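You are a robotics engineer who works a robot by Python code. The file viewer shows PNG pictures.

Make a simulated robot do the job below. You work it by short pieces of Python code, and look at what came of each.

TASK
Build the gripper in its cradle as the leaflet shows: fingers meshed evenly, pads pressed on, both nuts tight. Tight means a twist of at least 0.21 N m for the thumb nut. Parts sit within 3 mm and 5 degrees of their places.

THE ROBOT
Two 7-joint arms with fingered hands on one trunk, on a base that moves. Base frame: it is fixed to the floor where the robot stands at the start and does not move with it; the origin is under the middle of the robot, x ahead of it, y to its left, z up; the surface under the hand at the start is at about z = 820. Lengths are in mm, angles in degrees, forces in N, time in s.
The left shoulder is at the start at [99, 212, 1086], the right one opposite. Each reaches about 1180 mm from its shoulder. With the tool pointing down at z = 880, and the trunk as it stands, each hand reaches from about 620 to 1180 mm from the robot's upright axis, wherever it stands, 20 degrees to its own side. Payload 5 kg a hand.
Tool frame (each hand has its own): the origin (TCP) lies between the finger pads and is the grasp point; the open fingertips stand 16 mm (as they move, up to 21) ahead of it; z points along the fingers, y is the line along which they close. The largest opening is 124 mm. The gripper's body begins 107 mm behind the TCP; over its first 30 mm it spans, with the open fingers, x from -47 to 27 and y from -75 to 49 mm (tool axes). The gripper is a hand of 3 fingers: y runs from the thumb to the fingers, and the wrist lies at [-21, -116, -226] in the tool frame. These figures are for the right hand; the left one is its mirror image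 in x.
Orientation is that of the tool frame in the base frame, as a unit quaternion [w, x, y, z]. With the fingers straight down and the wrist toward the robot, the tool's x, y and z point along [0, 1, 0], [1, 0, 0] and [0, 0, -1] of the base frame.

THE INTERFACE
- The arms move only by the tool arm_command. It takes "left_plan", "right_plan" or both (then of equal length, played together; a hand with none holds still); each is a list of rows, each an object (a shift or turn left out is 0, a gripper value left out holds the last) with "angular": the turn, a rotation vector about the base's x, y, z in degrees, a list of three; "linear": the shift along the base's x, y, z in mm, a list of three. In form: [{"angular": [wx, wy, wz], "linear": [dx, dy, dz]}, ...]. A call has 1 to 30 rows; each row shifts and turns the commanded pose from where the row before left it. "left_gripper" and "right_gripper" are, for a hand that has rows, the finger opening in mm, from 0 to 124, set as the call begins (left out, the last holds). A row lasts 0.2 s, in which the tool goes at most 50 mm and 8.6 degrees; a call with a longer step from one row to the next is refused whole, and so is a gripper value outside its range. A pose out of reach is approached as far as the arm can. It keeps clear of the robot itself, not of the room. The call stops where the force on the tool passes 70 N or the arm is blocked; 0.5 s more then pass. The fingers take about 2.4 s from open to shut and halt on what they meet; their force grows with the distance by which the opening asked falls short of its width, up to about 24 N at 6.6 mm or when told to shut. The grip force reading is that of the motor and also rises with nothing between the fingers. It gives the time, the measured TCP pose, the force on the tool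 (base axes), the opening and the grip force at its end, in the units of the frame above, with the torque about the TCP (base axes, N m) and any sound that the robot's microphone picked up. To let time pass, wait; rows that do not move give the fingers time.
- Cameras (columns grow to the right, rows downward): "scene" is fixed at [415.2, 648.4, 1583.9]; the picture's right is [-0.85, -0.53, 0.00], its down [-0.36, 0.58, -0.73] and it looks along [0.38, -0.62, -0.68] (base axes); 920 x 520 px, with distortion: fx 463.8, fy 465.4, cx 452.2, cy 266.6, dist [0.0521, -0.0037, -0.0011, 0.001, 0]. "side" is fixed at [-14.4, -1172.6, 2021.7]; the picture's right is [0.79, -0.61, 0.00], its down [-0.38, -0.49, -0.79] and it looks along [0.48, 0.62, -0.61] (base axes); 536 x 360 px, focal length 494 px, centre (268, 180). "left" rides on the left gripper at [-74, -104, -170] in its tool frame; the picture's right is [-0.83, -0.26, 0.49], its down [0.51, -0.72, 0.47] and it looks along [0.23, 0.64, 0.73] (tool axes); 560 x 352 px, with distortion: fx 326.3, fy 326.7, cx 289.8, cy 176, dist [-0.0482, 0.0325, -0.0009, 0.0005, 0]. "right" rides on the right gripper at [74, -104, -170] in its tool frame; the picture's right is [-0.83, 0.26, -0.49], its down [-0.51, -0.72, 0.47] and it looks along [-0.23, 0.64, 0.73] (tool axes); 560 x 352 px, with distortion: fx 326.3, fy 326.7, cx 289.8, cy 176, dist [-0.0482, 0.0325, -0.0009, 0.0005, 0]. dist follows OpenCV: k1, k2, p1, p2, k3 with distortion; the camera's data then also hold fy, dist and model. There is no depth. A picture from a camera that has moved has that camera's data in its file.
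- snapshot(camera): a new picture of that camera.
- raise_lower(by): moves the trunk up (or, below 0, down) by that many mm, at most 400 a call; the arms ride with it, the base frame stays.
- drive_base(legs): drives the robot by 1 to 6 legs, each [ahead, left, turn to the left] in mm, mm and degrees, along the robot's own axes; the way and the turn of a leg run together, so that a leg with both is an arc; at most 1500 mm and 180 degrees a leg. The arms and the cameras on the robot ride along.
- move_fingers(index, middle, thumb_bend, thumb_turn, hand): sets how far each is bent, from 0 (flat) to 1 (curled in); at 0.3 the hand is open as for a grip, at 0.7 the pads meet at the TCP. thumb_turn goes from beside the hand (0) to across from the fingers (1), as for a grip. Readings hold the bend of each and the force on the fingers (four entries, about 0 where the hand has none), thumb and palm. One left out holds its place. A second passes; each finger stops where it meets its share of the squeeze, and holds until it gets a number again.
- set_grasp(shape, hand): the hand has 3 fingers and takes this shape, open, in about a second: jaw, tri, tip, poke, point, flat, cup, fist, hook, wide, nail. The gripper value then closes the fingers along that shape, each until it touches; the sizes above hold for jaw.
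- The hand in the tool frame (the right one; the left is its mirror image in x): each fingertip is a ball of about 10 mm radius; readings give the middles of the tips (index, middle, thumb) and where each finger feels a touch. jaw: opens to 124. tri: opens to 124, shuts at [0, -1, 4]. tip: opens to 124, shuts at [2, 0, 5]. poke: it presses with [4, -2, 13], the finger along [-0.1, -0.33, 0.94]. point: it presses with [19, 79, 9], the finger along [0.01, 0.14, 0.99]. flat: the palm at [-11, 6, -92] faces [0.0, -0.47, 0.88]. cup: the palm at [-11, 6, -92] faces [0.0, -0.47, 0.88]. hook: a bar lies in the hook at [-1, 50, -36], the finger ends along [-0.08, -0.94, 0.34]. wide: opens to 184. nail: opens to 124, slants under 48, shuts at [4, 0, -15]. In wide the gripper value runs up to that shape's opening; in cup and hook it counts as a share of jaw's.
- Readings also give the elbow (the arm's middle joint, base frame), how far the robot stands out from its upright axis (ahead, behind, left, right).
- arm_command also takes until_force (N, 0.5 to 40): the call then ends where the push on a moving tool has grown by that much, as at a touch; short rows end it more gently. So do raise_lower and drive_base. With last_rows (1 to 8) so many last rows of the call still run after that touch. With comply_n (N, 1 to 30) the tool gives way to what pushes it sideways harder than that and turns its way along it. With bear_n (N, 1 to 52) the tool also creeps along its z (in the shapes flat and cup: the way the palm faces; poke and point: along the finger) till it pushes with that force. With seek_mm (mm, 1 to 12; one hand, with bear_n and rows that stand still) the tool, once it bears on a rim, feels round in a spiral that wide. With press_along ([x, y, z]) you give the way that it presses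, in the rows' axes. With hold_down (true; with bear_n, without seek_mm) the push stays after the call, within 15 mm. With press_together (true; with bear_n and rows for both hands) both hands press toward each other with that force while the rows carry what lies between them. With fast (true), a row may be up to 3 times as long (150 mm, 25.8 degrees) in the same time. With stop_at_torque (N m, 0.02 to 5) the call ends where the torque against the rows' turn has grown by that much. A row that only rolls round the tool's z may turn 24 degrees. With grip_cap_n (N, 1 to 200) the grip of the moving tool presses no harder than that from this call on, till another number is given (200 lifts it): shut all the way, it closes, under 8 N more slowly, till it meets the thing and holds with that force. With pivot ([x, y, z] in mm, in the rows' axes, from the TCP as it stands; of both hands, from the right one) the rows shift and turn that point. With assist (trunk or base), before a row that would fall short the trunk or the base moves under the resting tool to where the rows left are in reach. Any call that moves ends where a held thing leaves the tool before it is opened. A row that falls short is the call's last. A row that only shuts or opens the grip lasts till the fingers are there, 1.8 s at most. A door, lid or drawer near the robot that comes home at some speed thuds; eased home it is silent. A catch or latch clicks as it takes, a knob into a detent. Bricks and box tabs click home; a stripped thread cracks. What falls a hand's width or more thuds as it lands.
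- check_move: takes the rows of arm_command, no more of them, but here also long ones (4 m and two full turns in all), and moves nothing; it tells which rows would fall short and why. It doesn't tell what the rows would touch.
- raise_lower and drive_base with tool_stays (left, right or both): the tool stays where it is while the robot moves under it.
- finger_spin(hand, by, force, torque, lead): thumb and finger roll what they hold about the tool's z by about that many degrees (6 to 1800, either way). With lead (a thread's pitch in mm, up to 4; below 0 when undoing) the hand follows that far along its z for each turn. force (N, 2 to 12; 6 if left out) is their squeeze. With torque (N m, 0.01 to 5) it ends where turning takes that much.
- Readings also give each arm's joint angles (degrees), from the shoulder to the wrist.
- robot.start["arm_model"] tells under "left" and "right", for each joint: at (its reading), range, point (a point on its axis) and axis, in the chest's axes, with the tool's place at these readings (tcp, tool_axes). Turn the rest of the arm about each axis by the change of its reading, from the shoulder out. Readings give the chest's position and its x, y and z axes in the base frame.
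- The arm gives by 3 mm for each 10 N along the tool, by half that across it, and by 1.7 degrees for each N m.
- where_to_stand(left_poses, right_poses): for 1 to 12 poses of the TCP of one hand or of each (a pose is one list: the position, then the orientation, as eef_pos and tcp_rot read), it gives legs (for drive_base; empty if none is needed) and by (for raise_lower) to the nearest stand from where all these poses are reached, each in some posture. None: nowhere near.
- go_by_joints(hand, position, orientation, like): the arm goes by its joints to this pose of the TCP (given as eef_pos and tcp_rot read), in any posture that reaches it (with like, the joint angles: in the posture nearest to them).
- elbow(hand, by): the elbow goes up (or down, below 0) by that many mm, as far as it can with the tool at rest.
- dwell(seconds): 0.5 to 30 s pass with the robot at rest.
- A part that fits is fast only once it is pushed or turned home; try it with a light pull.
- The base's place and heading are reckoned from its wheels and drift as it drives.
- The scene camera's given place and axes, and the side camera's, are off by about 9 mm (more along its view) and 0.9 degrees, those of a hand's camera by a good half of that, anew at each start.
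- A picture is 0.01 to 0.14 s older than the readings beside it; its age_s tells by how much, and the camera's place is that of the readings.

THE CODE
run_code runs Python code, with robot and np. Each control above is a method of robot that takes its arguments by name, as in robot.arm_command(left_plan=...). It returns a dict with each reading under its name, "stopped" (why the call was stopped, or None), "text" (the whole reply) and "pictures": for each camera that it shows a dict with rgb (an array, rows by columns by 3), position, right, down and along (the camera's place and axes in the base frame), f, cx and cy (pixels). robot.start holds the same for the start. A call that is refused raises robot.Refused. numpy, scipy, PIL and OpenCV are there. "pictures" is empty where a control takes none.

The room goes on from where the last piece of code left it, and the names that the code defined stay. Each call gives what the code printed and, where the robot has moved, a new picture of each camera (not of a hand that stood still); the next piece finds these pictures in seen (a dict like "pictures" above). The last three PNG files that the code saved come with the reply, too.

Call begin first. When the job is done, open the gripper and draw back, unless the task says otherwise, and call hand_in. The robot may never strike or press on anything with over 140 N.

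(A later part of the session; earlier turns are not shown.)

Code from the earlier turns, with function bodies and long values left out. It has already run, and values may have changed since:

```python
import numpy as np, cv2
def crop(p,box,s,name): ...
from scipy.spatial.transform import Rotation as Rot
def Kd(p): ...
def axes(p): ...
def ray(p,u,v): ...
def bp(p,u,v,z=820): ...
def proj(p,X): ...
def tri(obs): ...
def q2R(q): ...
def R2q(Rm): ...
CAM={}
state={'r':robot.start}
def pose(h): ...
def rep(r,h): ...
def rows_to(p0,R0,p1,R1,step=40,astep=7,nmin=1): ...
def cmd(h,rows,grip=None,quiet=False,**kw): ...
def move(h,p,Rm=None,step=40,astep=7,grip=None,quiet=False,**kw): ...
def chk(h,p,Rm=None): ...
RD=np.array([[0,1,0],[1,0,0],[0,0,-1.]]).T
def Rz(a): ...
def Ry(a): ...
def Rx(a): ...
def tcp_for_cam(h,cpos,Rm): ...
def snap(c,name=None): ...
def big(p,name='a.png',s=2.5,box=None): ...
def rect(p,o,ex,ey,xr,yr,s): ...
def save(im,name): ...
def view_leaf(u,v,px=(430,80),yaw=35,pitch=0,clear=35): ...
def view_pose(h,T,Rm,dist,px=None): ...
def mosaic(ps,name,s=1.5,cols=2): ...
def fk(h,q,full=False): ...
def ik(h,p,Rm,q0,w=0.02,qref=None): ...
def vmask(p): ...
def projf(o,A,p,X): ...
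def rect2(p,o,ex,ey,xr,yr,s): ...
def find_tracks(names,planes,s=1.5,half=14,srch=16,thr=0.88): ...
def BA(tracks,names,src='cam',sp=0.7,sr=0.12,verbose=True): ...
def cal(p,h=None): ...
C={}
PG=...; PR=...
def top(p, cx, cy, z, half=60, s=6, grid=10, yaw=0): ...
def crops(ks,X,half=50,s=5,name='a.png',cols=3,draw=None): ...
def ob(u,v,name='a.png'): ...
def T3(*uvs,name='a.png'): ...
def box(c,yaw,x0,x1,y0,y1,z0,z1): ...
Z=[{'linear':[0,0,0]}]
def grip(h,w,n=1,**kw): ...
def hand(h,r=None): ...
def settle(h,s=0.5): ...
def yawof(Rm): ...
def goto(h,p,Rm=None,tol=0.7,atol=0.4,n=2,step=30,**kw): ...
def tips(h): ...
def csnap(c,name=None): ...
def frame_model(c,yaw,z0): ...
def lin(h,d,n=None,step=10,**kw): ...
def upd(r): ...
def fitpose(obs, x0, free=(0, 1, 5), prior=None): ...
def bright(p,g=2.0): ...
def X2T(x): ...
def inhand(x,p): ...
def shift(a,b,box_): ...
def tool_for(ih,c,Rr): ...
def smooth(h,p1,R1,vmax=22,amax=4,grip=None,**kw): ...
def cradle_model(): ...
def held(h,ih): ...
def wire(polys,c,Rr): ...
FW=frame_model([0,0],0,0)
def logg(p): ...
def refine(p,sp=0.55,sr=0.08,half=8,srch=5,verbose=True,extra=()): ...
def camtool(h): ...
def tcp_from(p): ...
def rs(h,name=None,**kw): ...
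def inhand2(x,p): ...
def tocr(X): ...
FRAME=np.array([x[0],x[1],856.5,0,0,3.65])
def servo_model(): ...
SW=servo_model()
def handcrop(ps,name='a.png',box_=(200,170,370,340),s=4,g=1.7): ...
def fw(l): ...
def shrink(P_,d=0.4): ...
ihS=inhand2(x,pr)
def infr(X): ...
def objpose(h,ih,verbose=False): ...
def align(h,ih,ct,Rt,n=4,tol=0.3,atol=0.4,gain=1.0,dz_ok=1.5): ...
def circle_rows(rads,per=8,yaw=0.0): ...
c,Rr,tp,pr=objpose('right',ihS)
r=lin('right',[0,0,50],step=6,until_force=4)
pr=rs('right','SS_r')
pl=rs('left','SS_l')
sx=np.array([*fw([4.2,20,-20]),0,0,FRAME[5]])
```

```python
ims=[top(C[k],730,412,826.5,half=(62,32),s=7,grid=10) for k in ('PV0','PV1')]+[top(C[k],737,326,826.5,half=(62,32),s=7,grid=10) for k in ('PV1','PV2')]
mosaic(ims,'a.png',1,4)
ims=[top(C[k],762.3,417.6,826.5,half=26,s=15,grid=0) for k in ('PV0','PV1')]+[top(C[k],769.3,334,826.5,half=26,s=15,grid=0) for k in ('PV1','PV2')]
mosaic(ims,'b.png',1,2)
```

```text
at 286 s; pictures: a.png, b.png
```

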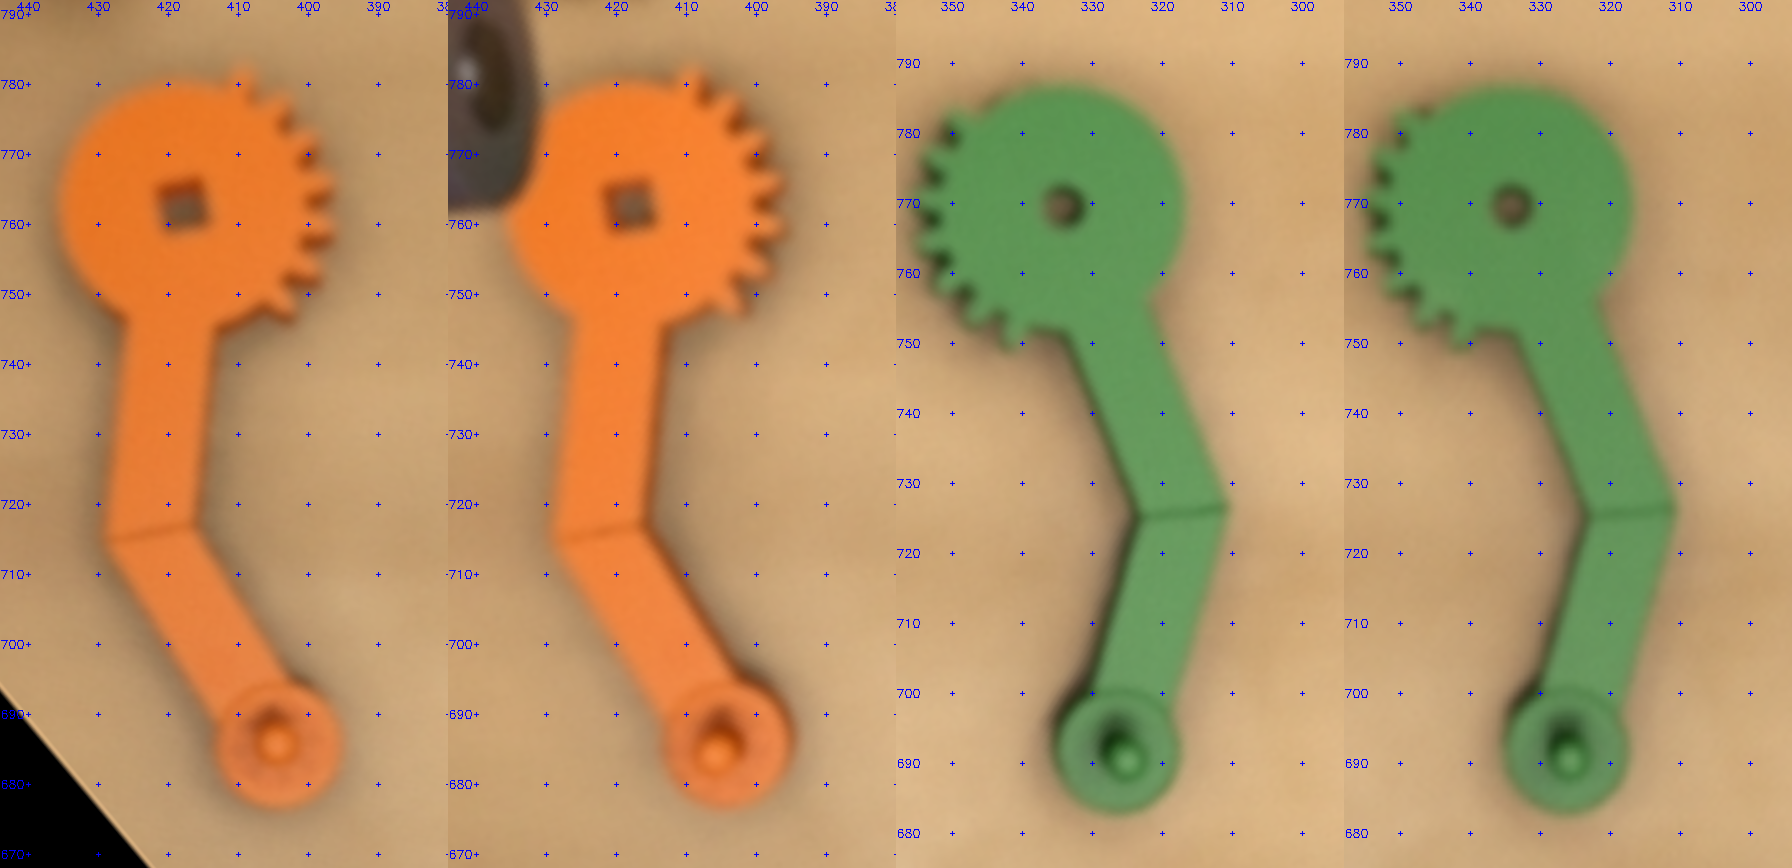

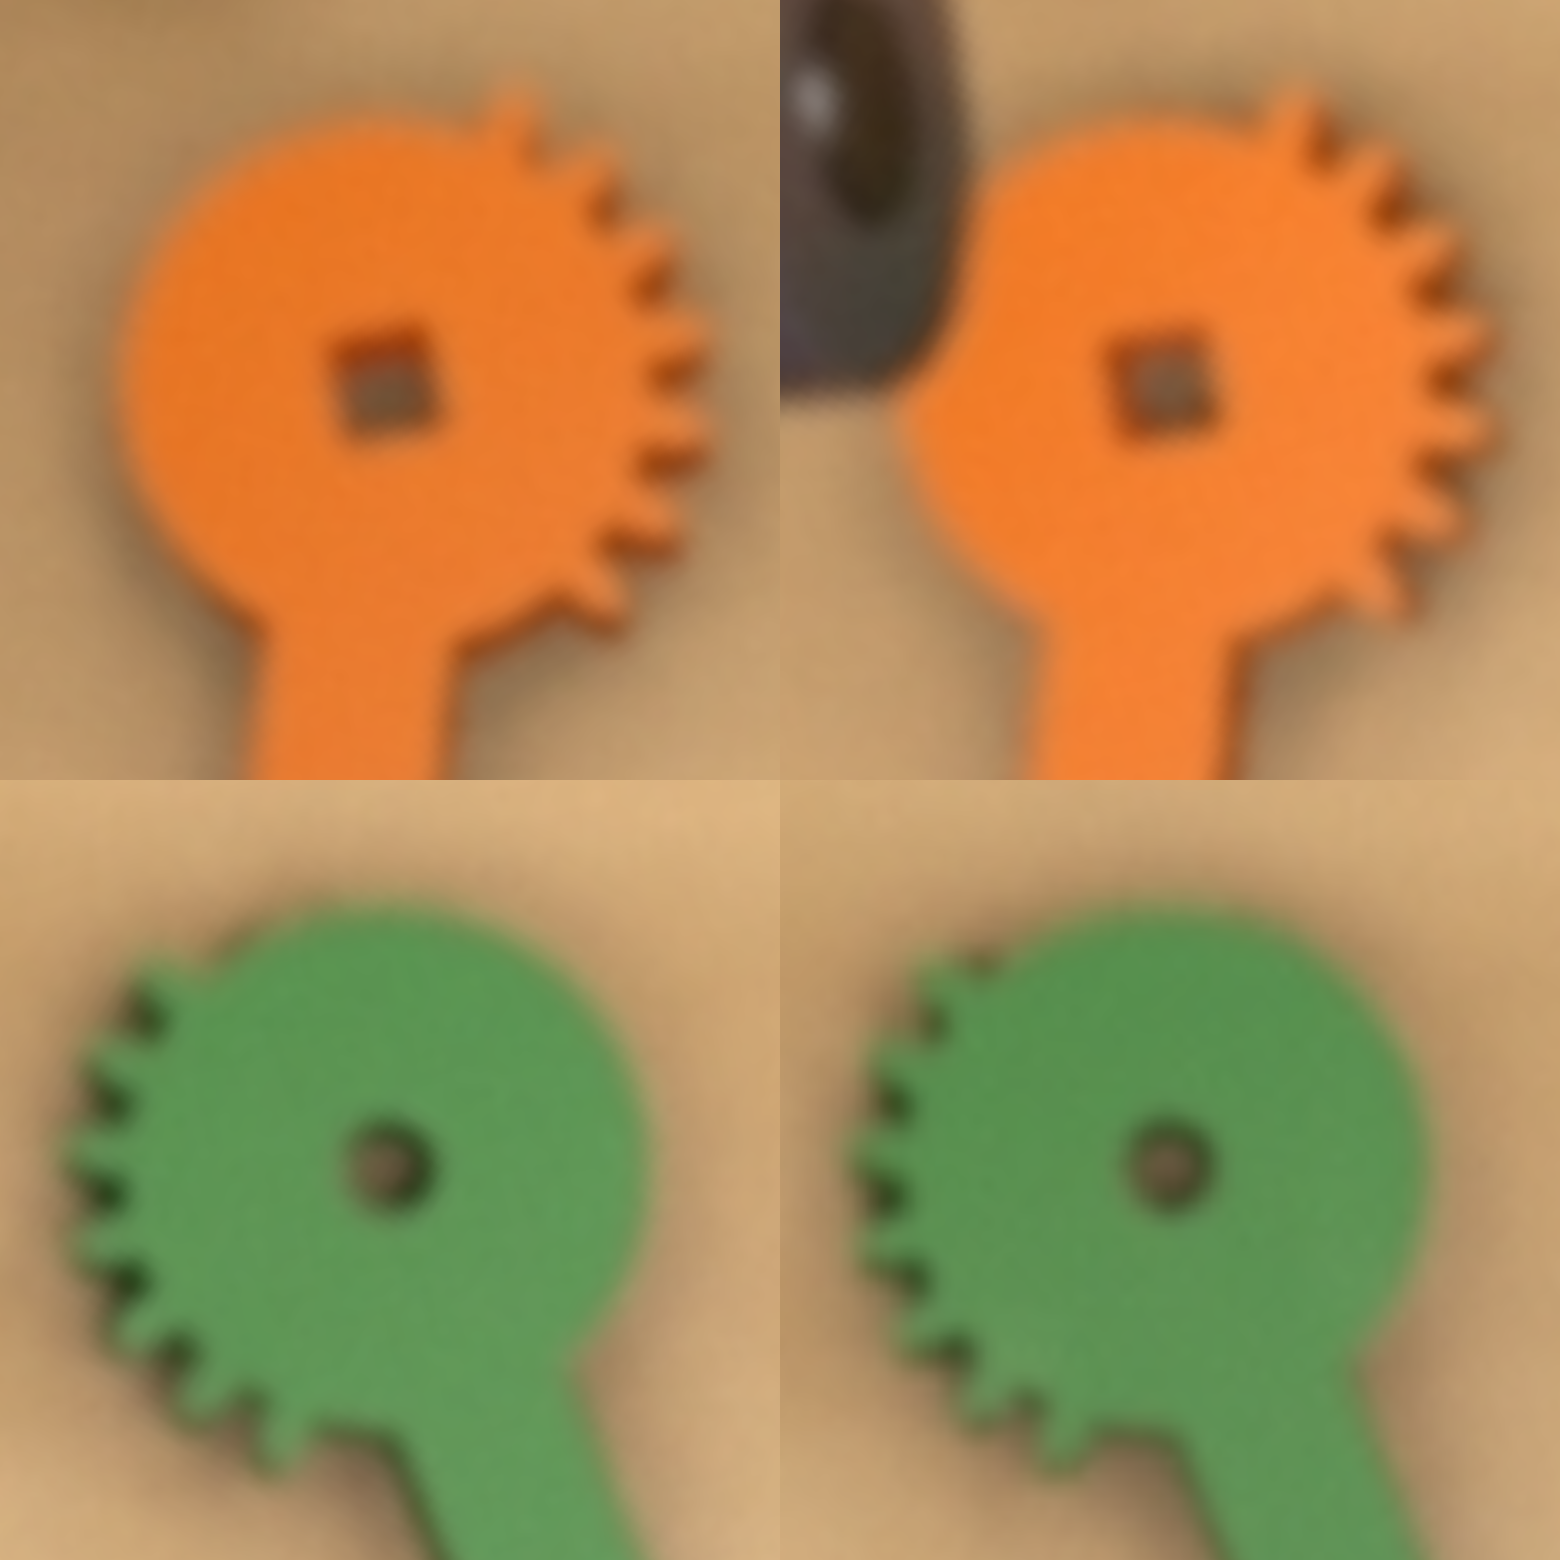

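```python
def finger_model(side):
    s=1 if side=='o' else -1
    th=np.radians(np.arange(0,361,10));circ=lambda cx,cy,r,z:[[cx+r*np.cos(a),cy+r*np.sin(a),z] for a in th]
    out=[]
    angs=[-36-18*i for i in range(7)] if side=='o' else [45+18*i for i in range(7)]
    for a in angs:
        out.append([[r*np.cos(np.radians(a+d)),r*np.sin(np.radians(a+d)),6] for r,d in((17.5,-5.5),(20,-4.2),(22,-1.7),(22,1.7),(20,4.2),(17.5,5.5))])
    out+=[circ(0,0,17.5,6),circ(-78,0,9,6)]
    out+=[[[-15,s*10.5,6],[-45.2,s*19.2,6],[-71,s*8.8,6]],[[-17.5,s*-1.2,6],[-45.2,s*6.6,6],[-70,s*-3.2,6]],[[-45.2,s*19.2,6],[-45.2,s*6.6,6]]]
    out+=[[[3.4,3.4,6],[3.4,-3.4,6],[-3.4,-3.4,6],[-3.4,3.4,6],[3.4,3.4,6]]] if side=='o' else [circ(0,0,3.3,6)]
    out+=[[[-78,0,15]]]
    return out
OW=finger_model('o');GW=finger_model('g')
ox=np.array([762.6,417.8,820.5,0,0,10.0]);gx=np.array([769.4,334.0,820.5,0,0,5.6])
def loc(x,l): c,Rr=X2T(x);return c+Rr@np.array(l,float)
go=loc(ox,[-30,8.5,0]);Ro=Rz(ox[5]-105.8)@RD
for nm,h,p_,R_ in [('opick','left',go+[0,0,-4],Ro),('oplace','left',fw([-36,28.5,14]),Rz(FRAME[5]-105.8)@RD),('gpick','right',loc(gx,[-30,-8.5,-4]),Rz(gx[5]+105.8)@RD),('gplace','right',fw([-36,-28.5,14]),Rz(FRAME[5]+105.8)@RD)]:
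    qq,e=ik(h,np.array(p_,float),R_,[115,50,-70,90,85,-80,-30]);print(nm,qq,round(e,2),fk(h,qq,True)[2][3])
r=smooth('left',[780,380,930],Rz(-70)@RD,vmax=25)
upd(robot.set_grasp(shape='nail',hand='left'))
r=smooth('left',[go[0],go[1],860],Ro,vmax=15,grip=23);settle('left');hand('left');print(r['left_joint angles'],r['left_elbow'])
pl=rs('left')
crops([pl],go,half=110,s=4,draw=wire(OW,*X2T(ox))+wire(GW,*X2T(gx))+[[t] for t in tips('left')])
```

```text
opick [102.3  62.8 -60.1  82.5 114.5 -89.1 -77.7] 0.01 [332.7 622.8 998.4]
oplace [109.9  38.4 -61.7  82.4 106.9 -87.4 -59.6] 0.0 [483.6 483.9 986.9]
gpick [111.5  -4.2 -69.8  61.8  94.9 -76.9 -50.9] 0.01 [ 562.3 -143.4  972.7]
gplace [112.7  18.3 -64.9  73.9 102.5 -85.4 -56.2] 0.01 [ 555.3 -331.   988.1]
t 288.5 stop None pos [781.6 380.2 930.3] F [-0.5 -0.5 -0.9] T [0.02, 0.01, 0.0] w 0.0 gf 0.0 
t 292.1 stop None pos [731.4 421.1 858.9] F [0.5 1.1 0. ] T [-0.03, 0.02, -0.01] w 23.9 gf 0.0 
nail w 23.5 gf 0.0 tips [[-4.4, 21.0, -15.1], [12.5, -3.5, -55.6], [-2.7, -21.9, -15.6]] ff [0.1, 0.1, 0.0, 0.0, 0.0, 0.0] bend [0.72, 0.93, 0.5, 1.0] {}
[100.7, 61.3, -52.1, 82.8, 112.3, -94.5, -74.4] [340.0, 618.0, 995.2]
refine left 6 pts med 0.24 [ 0.35 -0.74  0.62 -0.02 -0.08  0.04]
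at 293 s; pictures: scene, left, side, a.png
```

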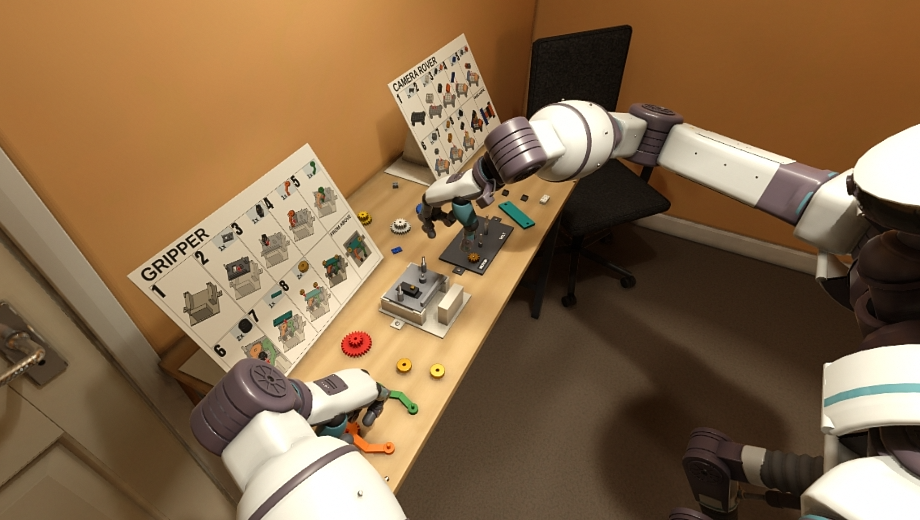

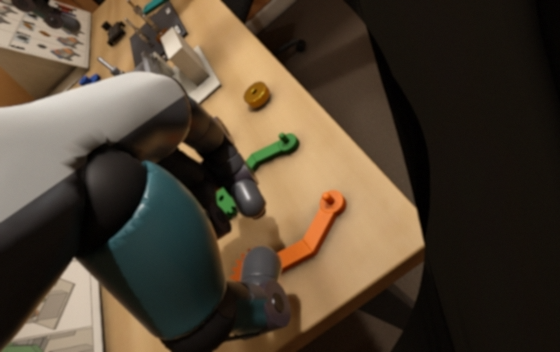

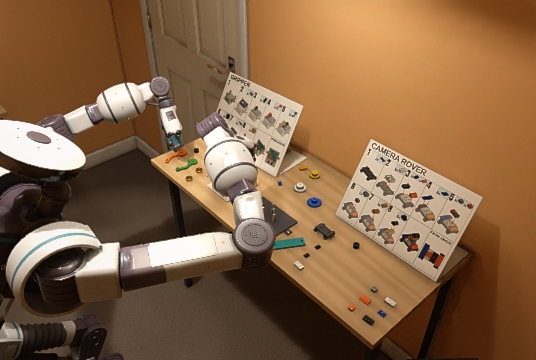

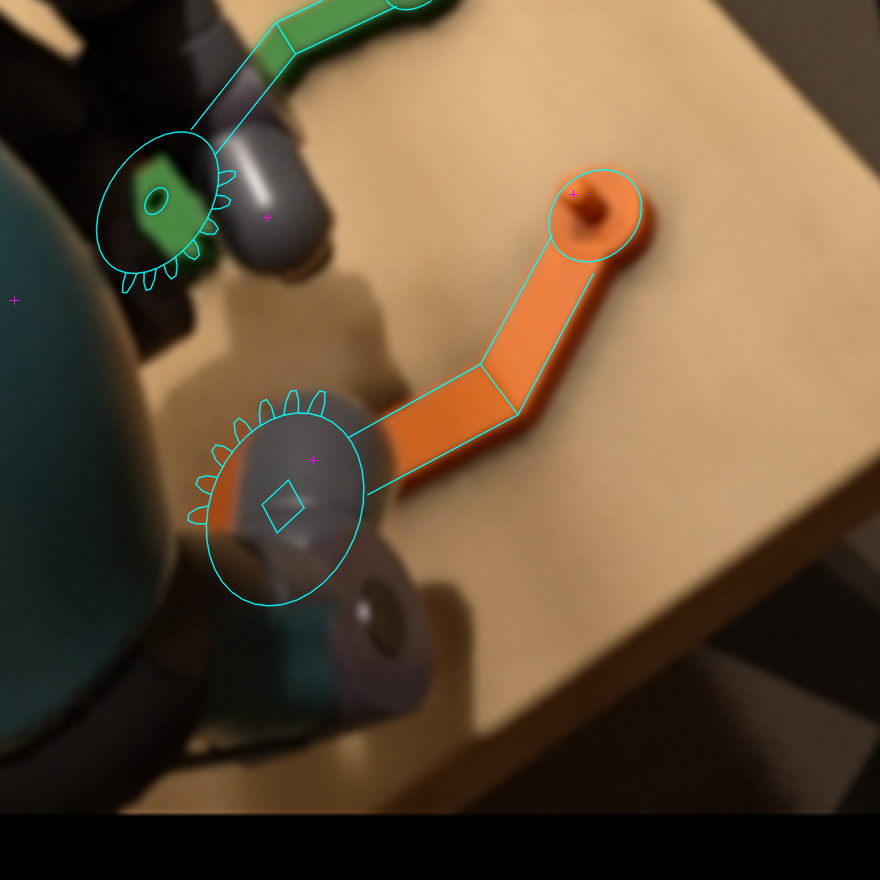

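```python
tg=go-Ro@np.array([-4,-0.5,0])
goto('left',[tg[0],tg[1],828],Ro,n=1,step=8)
pl=rs('left');print(tcp_from(pl)[0],tg,tips('left'))
r=lin('left',[0,0,-16],step=2,until_force=2);hand('left')
r=cmd('left',Z*5,bear_n=3);hand('left')
p1=csnap('left')
r=grip('left',0,n=8,grip_cap_n=5,bear_n=3);rep(r,'left');hand('left')
p2=csnap('left')
handcrop([p1,p2],box_=(210,160,380,330),g=1.3)
```

```text
left at [734.2 421.5 827.8] err [-1.31  1.44 -0.2 ] aerr [-0.21  0.35 -0.04] F [-0.1  0.9  0.3] it 1
refine: few points 1
[734.4 421.7 828.1] [735.5 420.1 820.5] [[727.8 401.1 843. ]
 [747.3 423.9 883.3]
 [733.8 443.6 843.3]]
t 297.4 stop stopped in row 8 (left hand): the force on the tool changed by as much as was asked; the commanded pose now lies on the row's line, as far along as the tool got pos [733.3 420.2 816.5] F [-0.2 -0.1  0.8] T [0.01, -0.01, 0.01] w 23.6 gf 0.1 
nail w 23.6 gf 0.1 tips [[-4.4, 21.0, -15.1], [12.5, -3.5, -55.6], [-2.7, -21.9, -15.6]] ff [0.5, 0.1, 0.0, 0.0, 0.0, 0.0] bend [0.72, 0.93, 0.5, 1.0] {'left_touch': [[-10.8, 15.6, -4.8], None, None]}
t 298.8 stop None pos [735.3 421.3 814.2] F [0.9 0.3 3.7] T [-0.07, 0.04, 0.02] w 23.0 gf 0.0 
nail w 23.0 gf 0.0 tips [[-4.4, 21.0, -15.1], [12.5, -3.5, -55.6], [-2.7, -21.9, -15.6]] ff [4.0, 0.1, 0.0, 0.1, 0.0, 0.0] bend [0.72, 0.93, 0.5, 1.0] {'left_touch': [[-9.6, 15.4, -5.2], None, None]}
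t 301.4 stop None pos [735.3 418.6 814.3] F [ 0.2 -0.9  2.2] T [0.01, 0.02, 0.0] w 8.0 gf 4.9 
nail w 8.0 gf 4.9 tips [[-6.1, 11.8, -15.0], [13.2, -2.8, -69.1], [-3.0, -15.5, -17.2]] ff [5.4, 0.0, 0.0, 0.0, 4.3, 0.1] bend [0.74, 1.0, 0.5, 1.0] {'left_touch': [[-5.1, 4.6, -9.0], None, [-3.0, -8.2, -13.0]]}
at 301 s; pictures: scene, left, side, a.png
```

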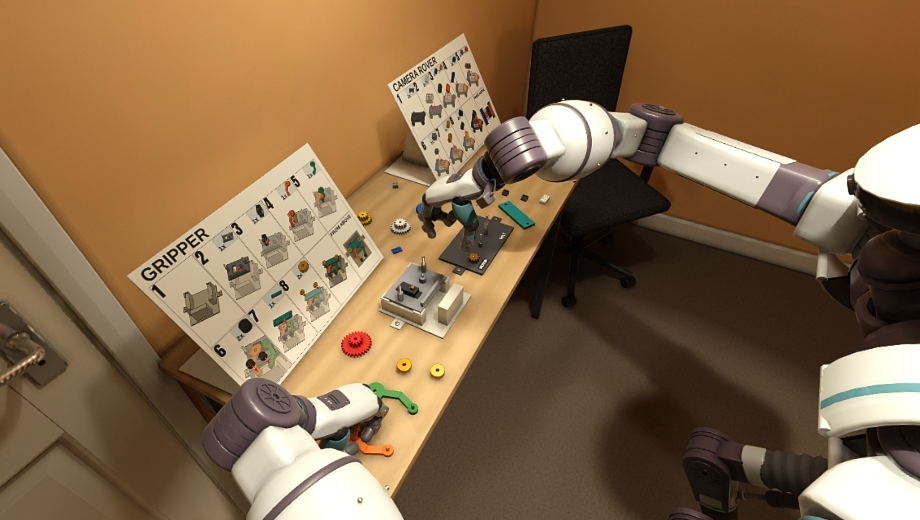

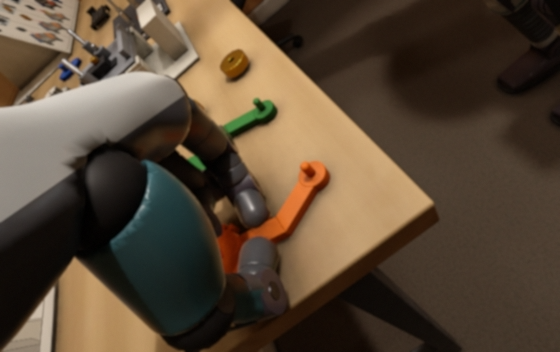

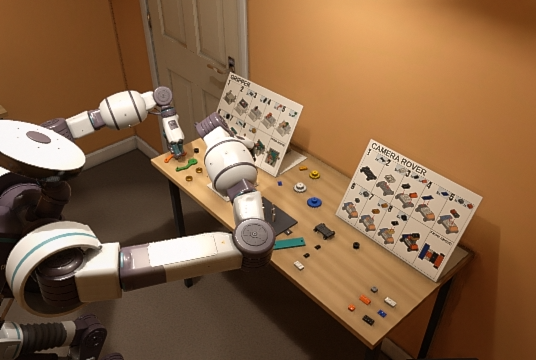

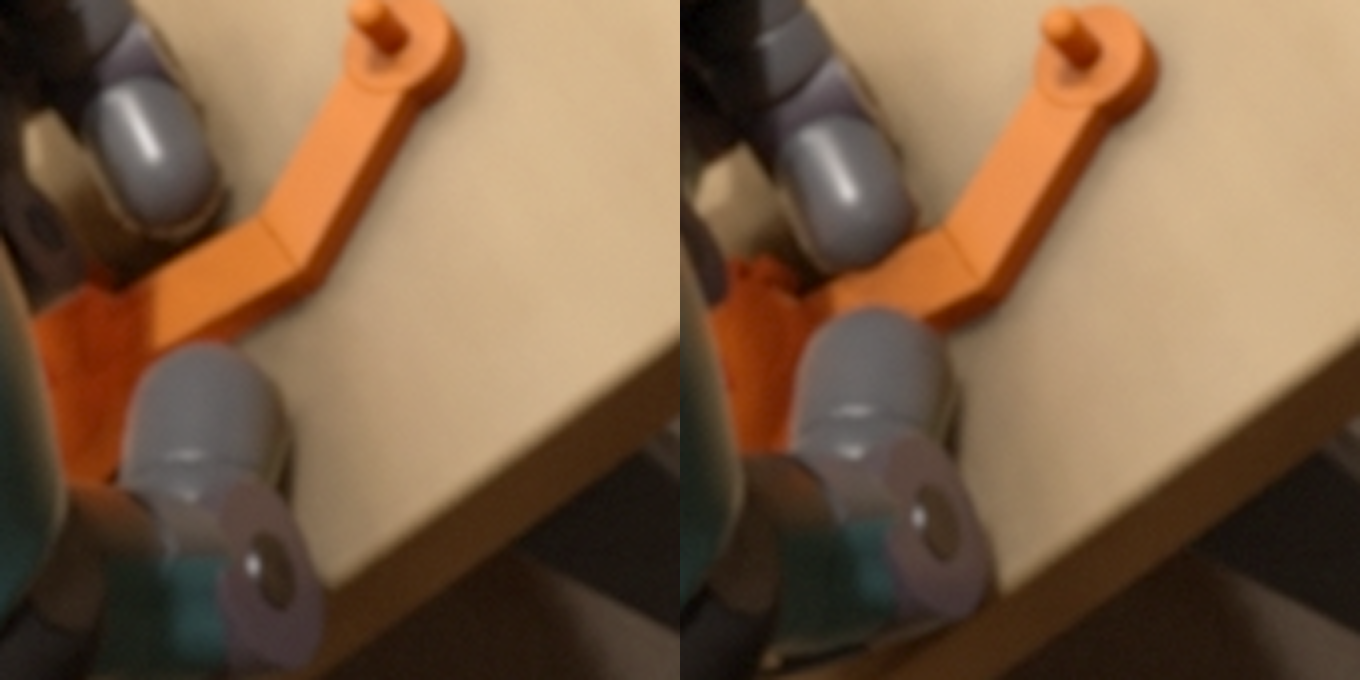

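```python
r=lin('left',[0,0,16],step=8);hand('left');settle('left',1);hand('left')
p3=csnap('left')
handcrop([p2,p3],box_=(200,140,370,310),g=1.3)
```

```text
t 302.1 stop None pos [735.  419.5 828.7] F [-0.3  0.2 -0.8] T [-0.05, -0.02, -0.02] w 7.5 gf 4.3 
nail w 7.5 gf 4.3 tips [[-6.1, 11.8, -15.0], [13.2, -2.8, -69.1], [-3.0, -15.5, -17.2]] ff [3.1, 0.0, 0.0, 0.0, 3.1, 0.1] bend [0.74, 1.0, 0.5, 1.0] {'left_touch': [[-3.8, 4.6, -12.0], None, [-3.5, -8.5, -12.2]]}
nail w 7.5 gf 5.1 tips [[-6.1, 11.8, -15.0], [13.2, -2.8, -69.1], [-3.0, -15.5, -17.2]] ff [3.1, 0.0, 0.1, 0.0, 3.1, 0.0] bend [0.74, 1.0, 0.5, 1.0] {'left_touch': [[-3.7, 5.7, -12.4], None, [-3.6, -7.9, -13.0]]}
at 303 s; pictures: scene, left, side, a.png
```

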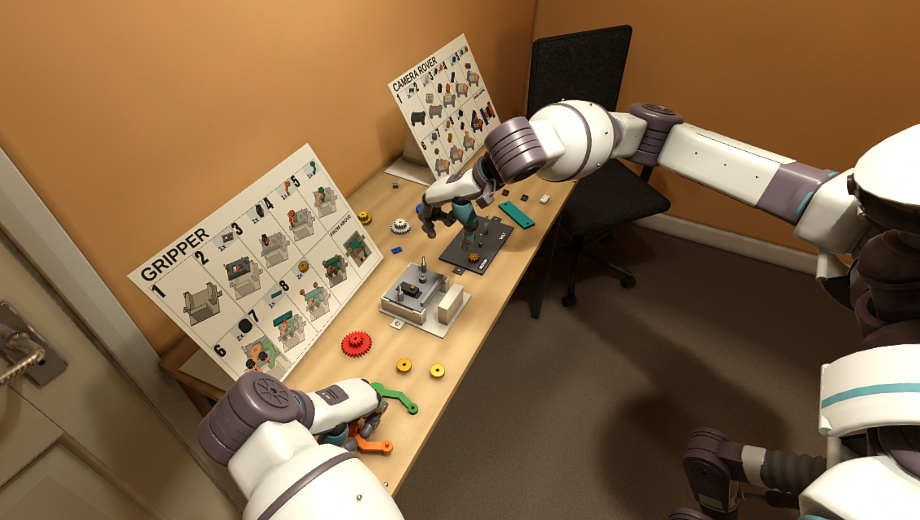

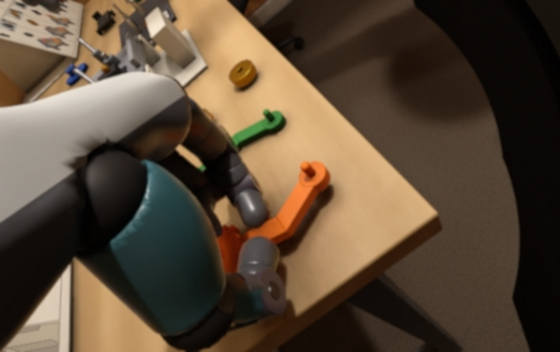

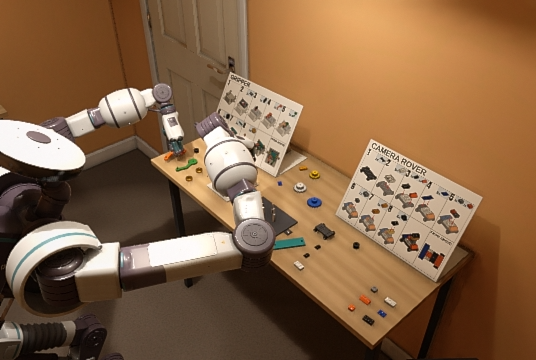

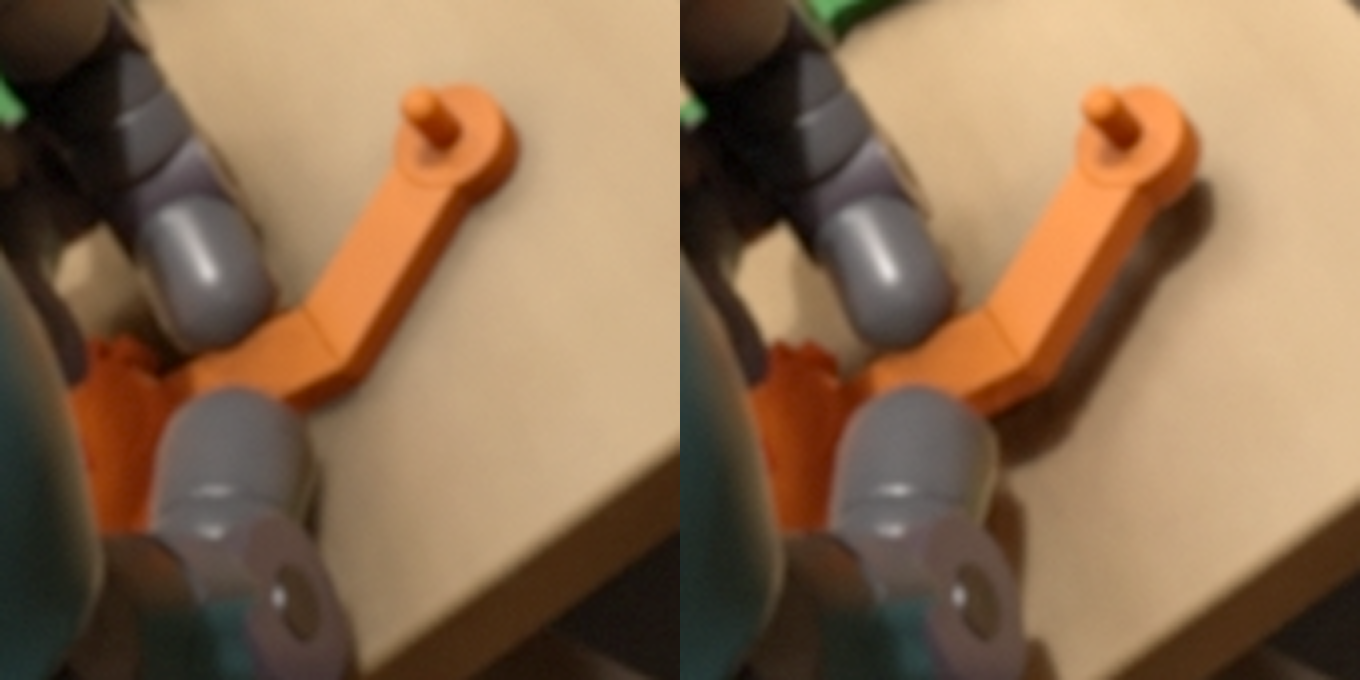

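```python
tp_,tR_=tcp_from(p2)
ihO=(tR_.T@(ox[:3]-tp_),tR_.T@Rz(ox[5]));print(ihO[0])
def handpts(h,p_,R_,fist=False):
    s=1 if h=='right' else -1
    g=[[s*x,y,z] for x in(-37,0,36) for y in((-65,0,52) if fist else (-70,0,65)) for z in(-159,-110,-60,-13)]
    g+=[[s*x,y,z] for x in (60,90) for y in(-120,-90) for z in(-185,-155)]
    g+=[[s*(-21+dx),-116+dy,-226+dz] for dx,dy,dz in[(60,0,0),(-60,0,0),(0,60,0),(0,-60,0),(0,0,60),(0,0,-60)]]+[[s*-10,-30,-190],[s*20,-60,-190]]
    return np.array(p_)+np.array(g)@R_.T
def leafclear(pts):
    out=[]
    for (c_,n_),(y0,y1) in((PG,(40,490)),(PR,(-700,-250))):
        d=(pts-c_)@n_;dy=np.maximum(0,np.maximum(y0-pts[:,1],pts[:,1]-y1));dz=np.maximum(0,pts[:,2]-1095)
        out.append(np.sqrt(np.maximum(d,0)**2+dy**2+dz**2).min())
    return min(out)
from scipy.spatial.distance import cdist
tpO,tRO=tool_for(ihO,fw([-5.8,20,27]),Rz(FRAME[5]));print(tpO,yawof(tRO))
for yaw,pitch,dist,px in [(100,0,330,(190,110)),(110,0,340,(200,90)),(120,10,340,(200,90)),(90,10,320,(170,80)),(70,10,320,(150,90)),(130,0,340,(220,90))]:
    Rm=Rz(yaw)@Ry(pitch)@RD;t=view_pose('right',fw([-5.8,20,27]),Rm,dist,px)
    hp=handpts('right',t,Rm,True);qq,e=ik('right',t,Rm,[115,30,-70,80,85,-80,-30])
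    print(yaw,pitch,t,'cam',t+Rm@CAM['right'][0],'gap',cdist(hp,handpts('left',tpO,tRO)).min().round(),'leaf',leafclear(hp).round(),'zmin',hp[:,2].min().round(),qq,round(e,1))
```

```text
[28.  -1.4 -6.9]
[797.1 132.8 876.7] -102.44794781970678
100 0 [955.8  34.6 957.4] cam [ 901.   -80.7 1127.4] gap 92.0 leaf 54.0 zmin 970.0 [126.2   2.  -59.5  25.7  98.4 -93.9 -74.1] 0.0
110 0 [980.2  38.8 949.6] cam [ 946.2  -84.2 1119.6] gap 110.0 leaf 29.0 zmin 963.0 [129.7  -5.2 -58.7   9.   96.8 -97.3 -91.4] 25.5
120 10 [986.6  78.9 972.4] cam [ 958.9  -21.2 1157.9] gap 92.0 leaf 17.0 zmin 976.0 [132.5 -10.  -63.9   9.   92.7 -98.5 -97.1] 44.1
90 10 [963.2  24.2 956.8] cam [ 889.2  -48.7 1142.2] gap 100.0 leaf 38.0 zmin 961.0 [127.4   2.9 -65.   30.3  92.8 -91.1 -61.8] 0.0
70 10 [933.3  -5.8 964.1] cam [ 838.8  -49.  1149.6] gap 96.0 leaf 59.0 zmin 968.0 [124.3  16.  -66.8  55.8  89.5 -84.5 -31.3] 0.0
130 0 [994.6  80.8 943.1] cam [1004.8  -46.5 1113.1] gap 105.0 leaf 0.0 zmin 956.0 [ 129.6   -8.4  -60.5    9.    96.5 -101.4 -106.8] 68.9
at 303 s; pictures: none, as the robot has not moved
```

```python
Rm=Rz(80)@Ry(10)@RD;t=view_pose('right',fw([-5.8,20,27]),Rm,310,(165,90));VR=(t,Rm)
hp=handpts('right',t,Rm,True);print(t,cdist(hp,handpts('left',tpO,tRO)).min(),leafclear(hp))
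upd(robot.set_grasp(shape='fist',hand='right'))
r=smooth('right',[880,-30,965],Rz(50)@Ry(5)@RD,vmax=25,amax=6)
r=smooth('right',t,Rm,vmax=20,amax=5);print(r['right_joint angles'])
r=smooth('left',[740,400,930],pose('left')[1],vmax=15)
if not r['stopped']: r=smooth('left',[tpO[0],tpO[1],930],tRO,vmax=20)
hand('left')
if not r['stopped']: r=smooth('left',tpO+[0,0,6],tRO,vmax=8,until_force=2.5)
settle('left');hand('left')
pl=rs('left');pr=rs('right')
crops([pl,pr],fw([-30,20,30]),half=90,s=4,draw=wire(OW,*held('left',ihO)))
```

```text
[942.8  15.4 954.1] 94.03873023119434 48.5520986955721
t 307.8 stop None pos [878.3 -28.9 964.6] F [ 0.3 -0.3  0.2] T [0.02, 0.02, -0.01] w 0.0 gf 0.0 
t 310.1 stop None pos [942.7  15.1 954.6] F [ 0.5  0.5 -0.7] T [-0.01, 0.0, -0.01] w 0.0 gf 0.0 
[124.5, 10.4, -65.6, 46.5, 91.1, -87.3, -44.7]
t 312.7 stop None pos [740.  400.7 930.8] F [ 0.2 -0.1  0.4] T [-0.06, -0.02, 0.0] w 7.4 gf 5.0 
t 317.1 stop None pos [798.5 133.2 930.9] F [ 0.  -1.  -0.2] T [-0.01, 0.01, 0.02] w 7.4 gf 5.0 
nail w 7.4 gf 5.0 tips [[-6.1, 11.8, -15.0], [13.2, -2.8, -69.1], [-2.9, -15.7, -16.5]] ff [3.8, 0.0, 0.0, 0.0, 3.8, 0.1] bend [0.74, 1.0, 0.5, 1.0] {'left_touch': [[-3.4, 3.9, -10.9], None, [-2.0, -8.3, -12.1]]}
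t 319.7 stop None pos [796.7 134.7 881.8] F [-0.2  0.1 -0.1] T [0.01, 0.02, -0.03] w 7.4 gf 5.0 
nail w 7.4 gf 4.6 tips [[-6.1, 11.8, -15.0], [13.2, -2.8, -69.1], [-2.9, -15.7, -16.5]] ff [3.8, 0.0, 0.0, 0.0, 3.9, 0.0] bend [0.74, 1.0, 0.5, 1.0] {'left_touch': [[-3.6, 4.1, -9.7], None, [-2.3, -8.1, -13.1]]}
refine left 5 pts med 0.22 [-0.08 -0.01  0.28 -0.03 -0.01 -0.01]
refine right 94 pts med 0.32 [ 0.39 -0.3   0.22  0.03 -0.03 -0.06]
at 320 s; pictures: scene, right, left, side, a.png
```

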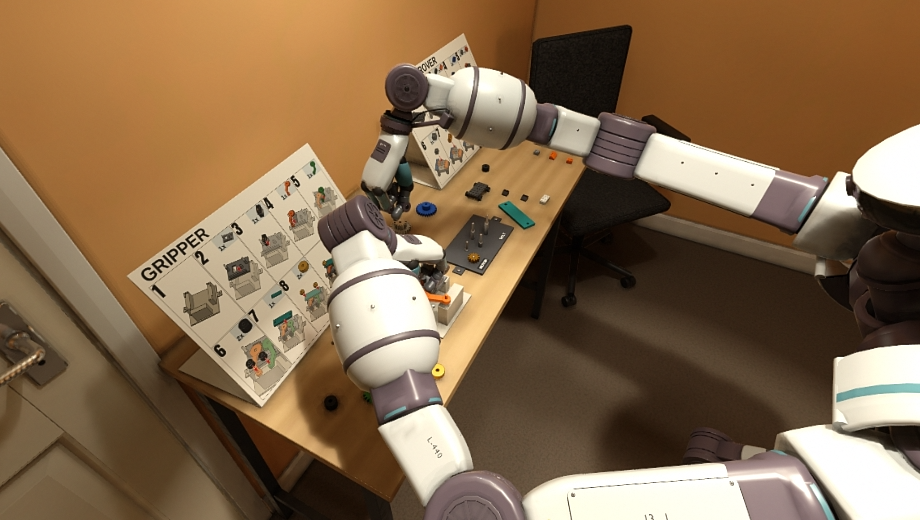

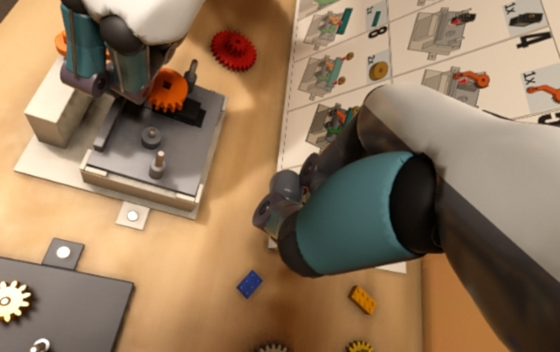

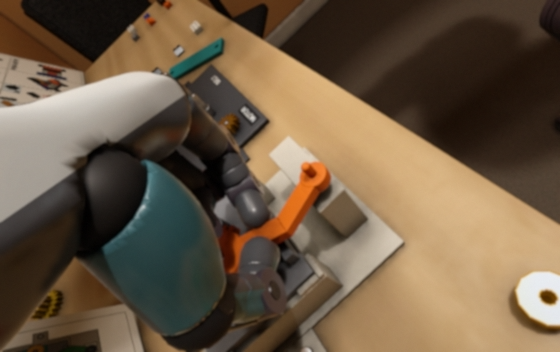

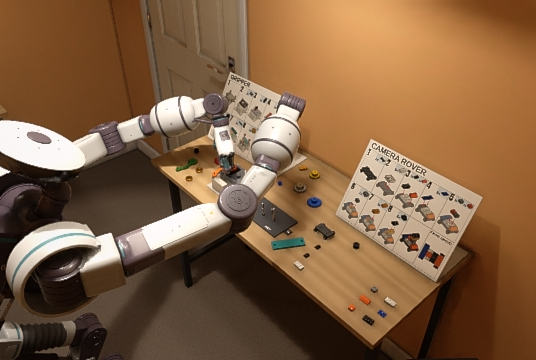

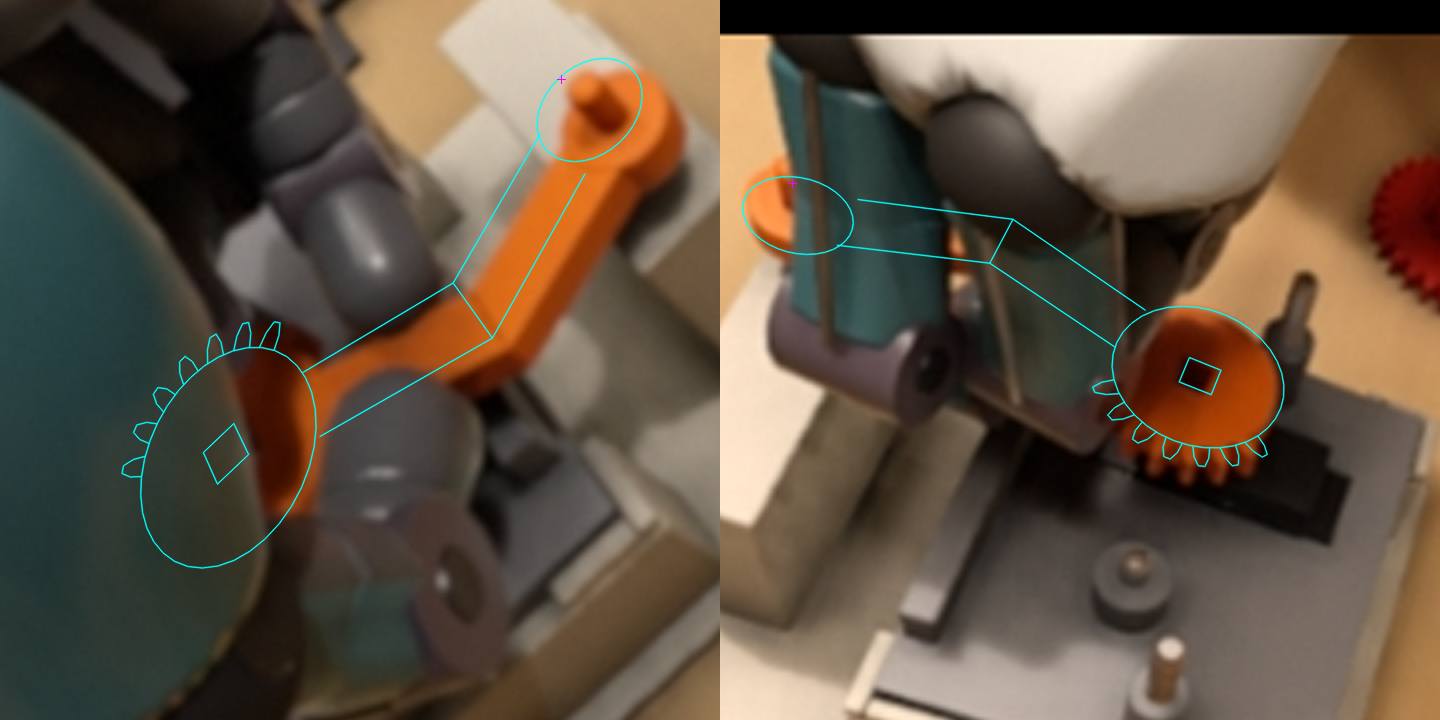

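```python
crops([bright(pl,1.2)],fw([-58,25,35]),half=60,s=8,name='a.png')
crops([bright(pr,1.5)],fw([-5,10,30]),half=45,s=11,name='b.png',draw=wire(FW,*X2T(FRAME))[2:])
crops([bright(pr,1.2)],fw([-85,20,35]),half=25,s=10,name='c.png')
```

```text
at 320 s; pictures: a.png, b.png, c.png
```

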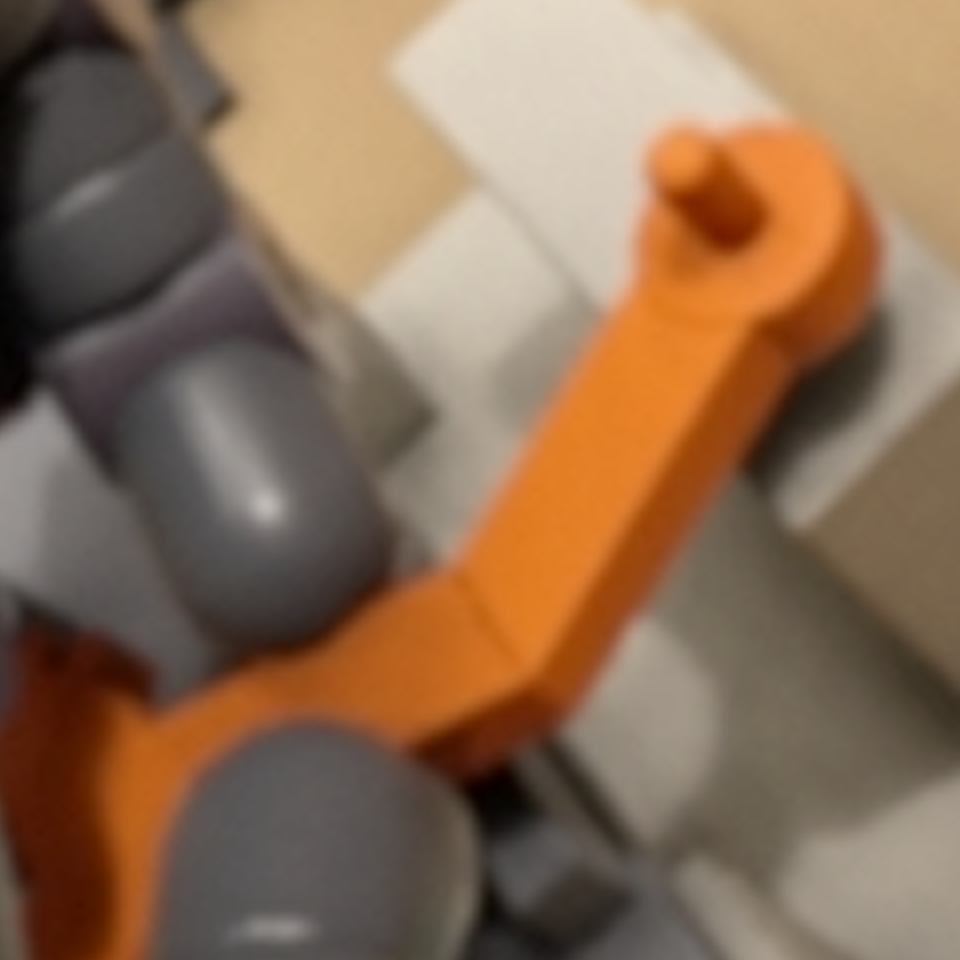

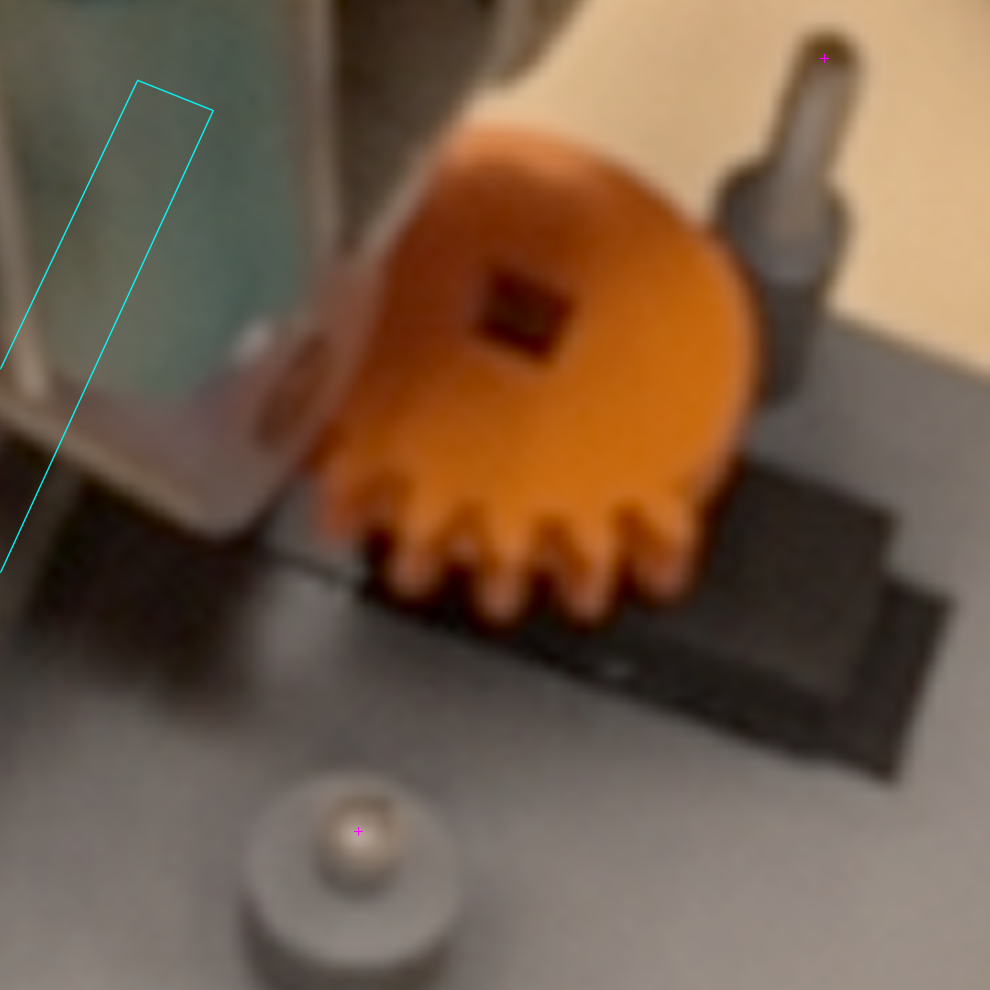

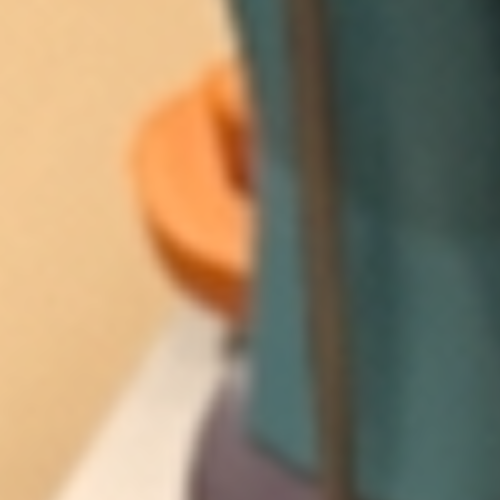

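```python
def tooth(a,r=21.7): return (r*np.cos(np.radians(a)),r*np.sin(np.radians(a)),6)
o=[((-45.2,6.6,6),ob(452,572)),((-45.2,19.2,6),ob(530,672)),((-78,0,6),ob(742,225)),((-78,0,15),ob(680,163)),((-17.4,-1.3,6),ob(155,718)),
   ((0,0,6),ob(524,313,'b.png')),((0,0,6),ob(524,313,'b.png')),(tooth(-90),ob(510,556,'b.png')),(tooth(-72),ob(596,553,'b.png')),(tooth(-54),ob(675,533,'b.png')),(tooth(-108),ob(420,536,'b.png')),((-78,0,6),ob(258,178,'c.png'))]
c,Rr=held('left',ihO)
x=fitpose(o,[*c,0,0,FRAME[5]],free=range(6));print(infr(x[:3]))
ihO=inhand2(x,pl)
crops([pl,pr],fw([-30,20,30]),half=90,s=4,draw=wire(OW,*X2T(x)))
crops([bright(C['SS_l'],1.3),bright(C['SS_r'],1.3)],fw([-5.8,20,25]),half=16,s=20,name='b.png',draw=wire(SW[-1:],*X2T(sx)))
```

```text
pose [823.73 133.6  886.46   6.11  -0.37   4.79] rms px 2.58
[-6.5 25.5 30. ]
at 320 s; pictures: a.png, b.png
```

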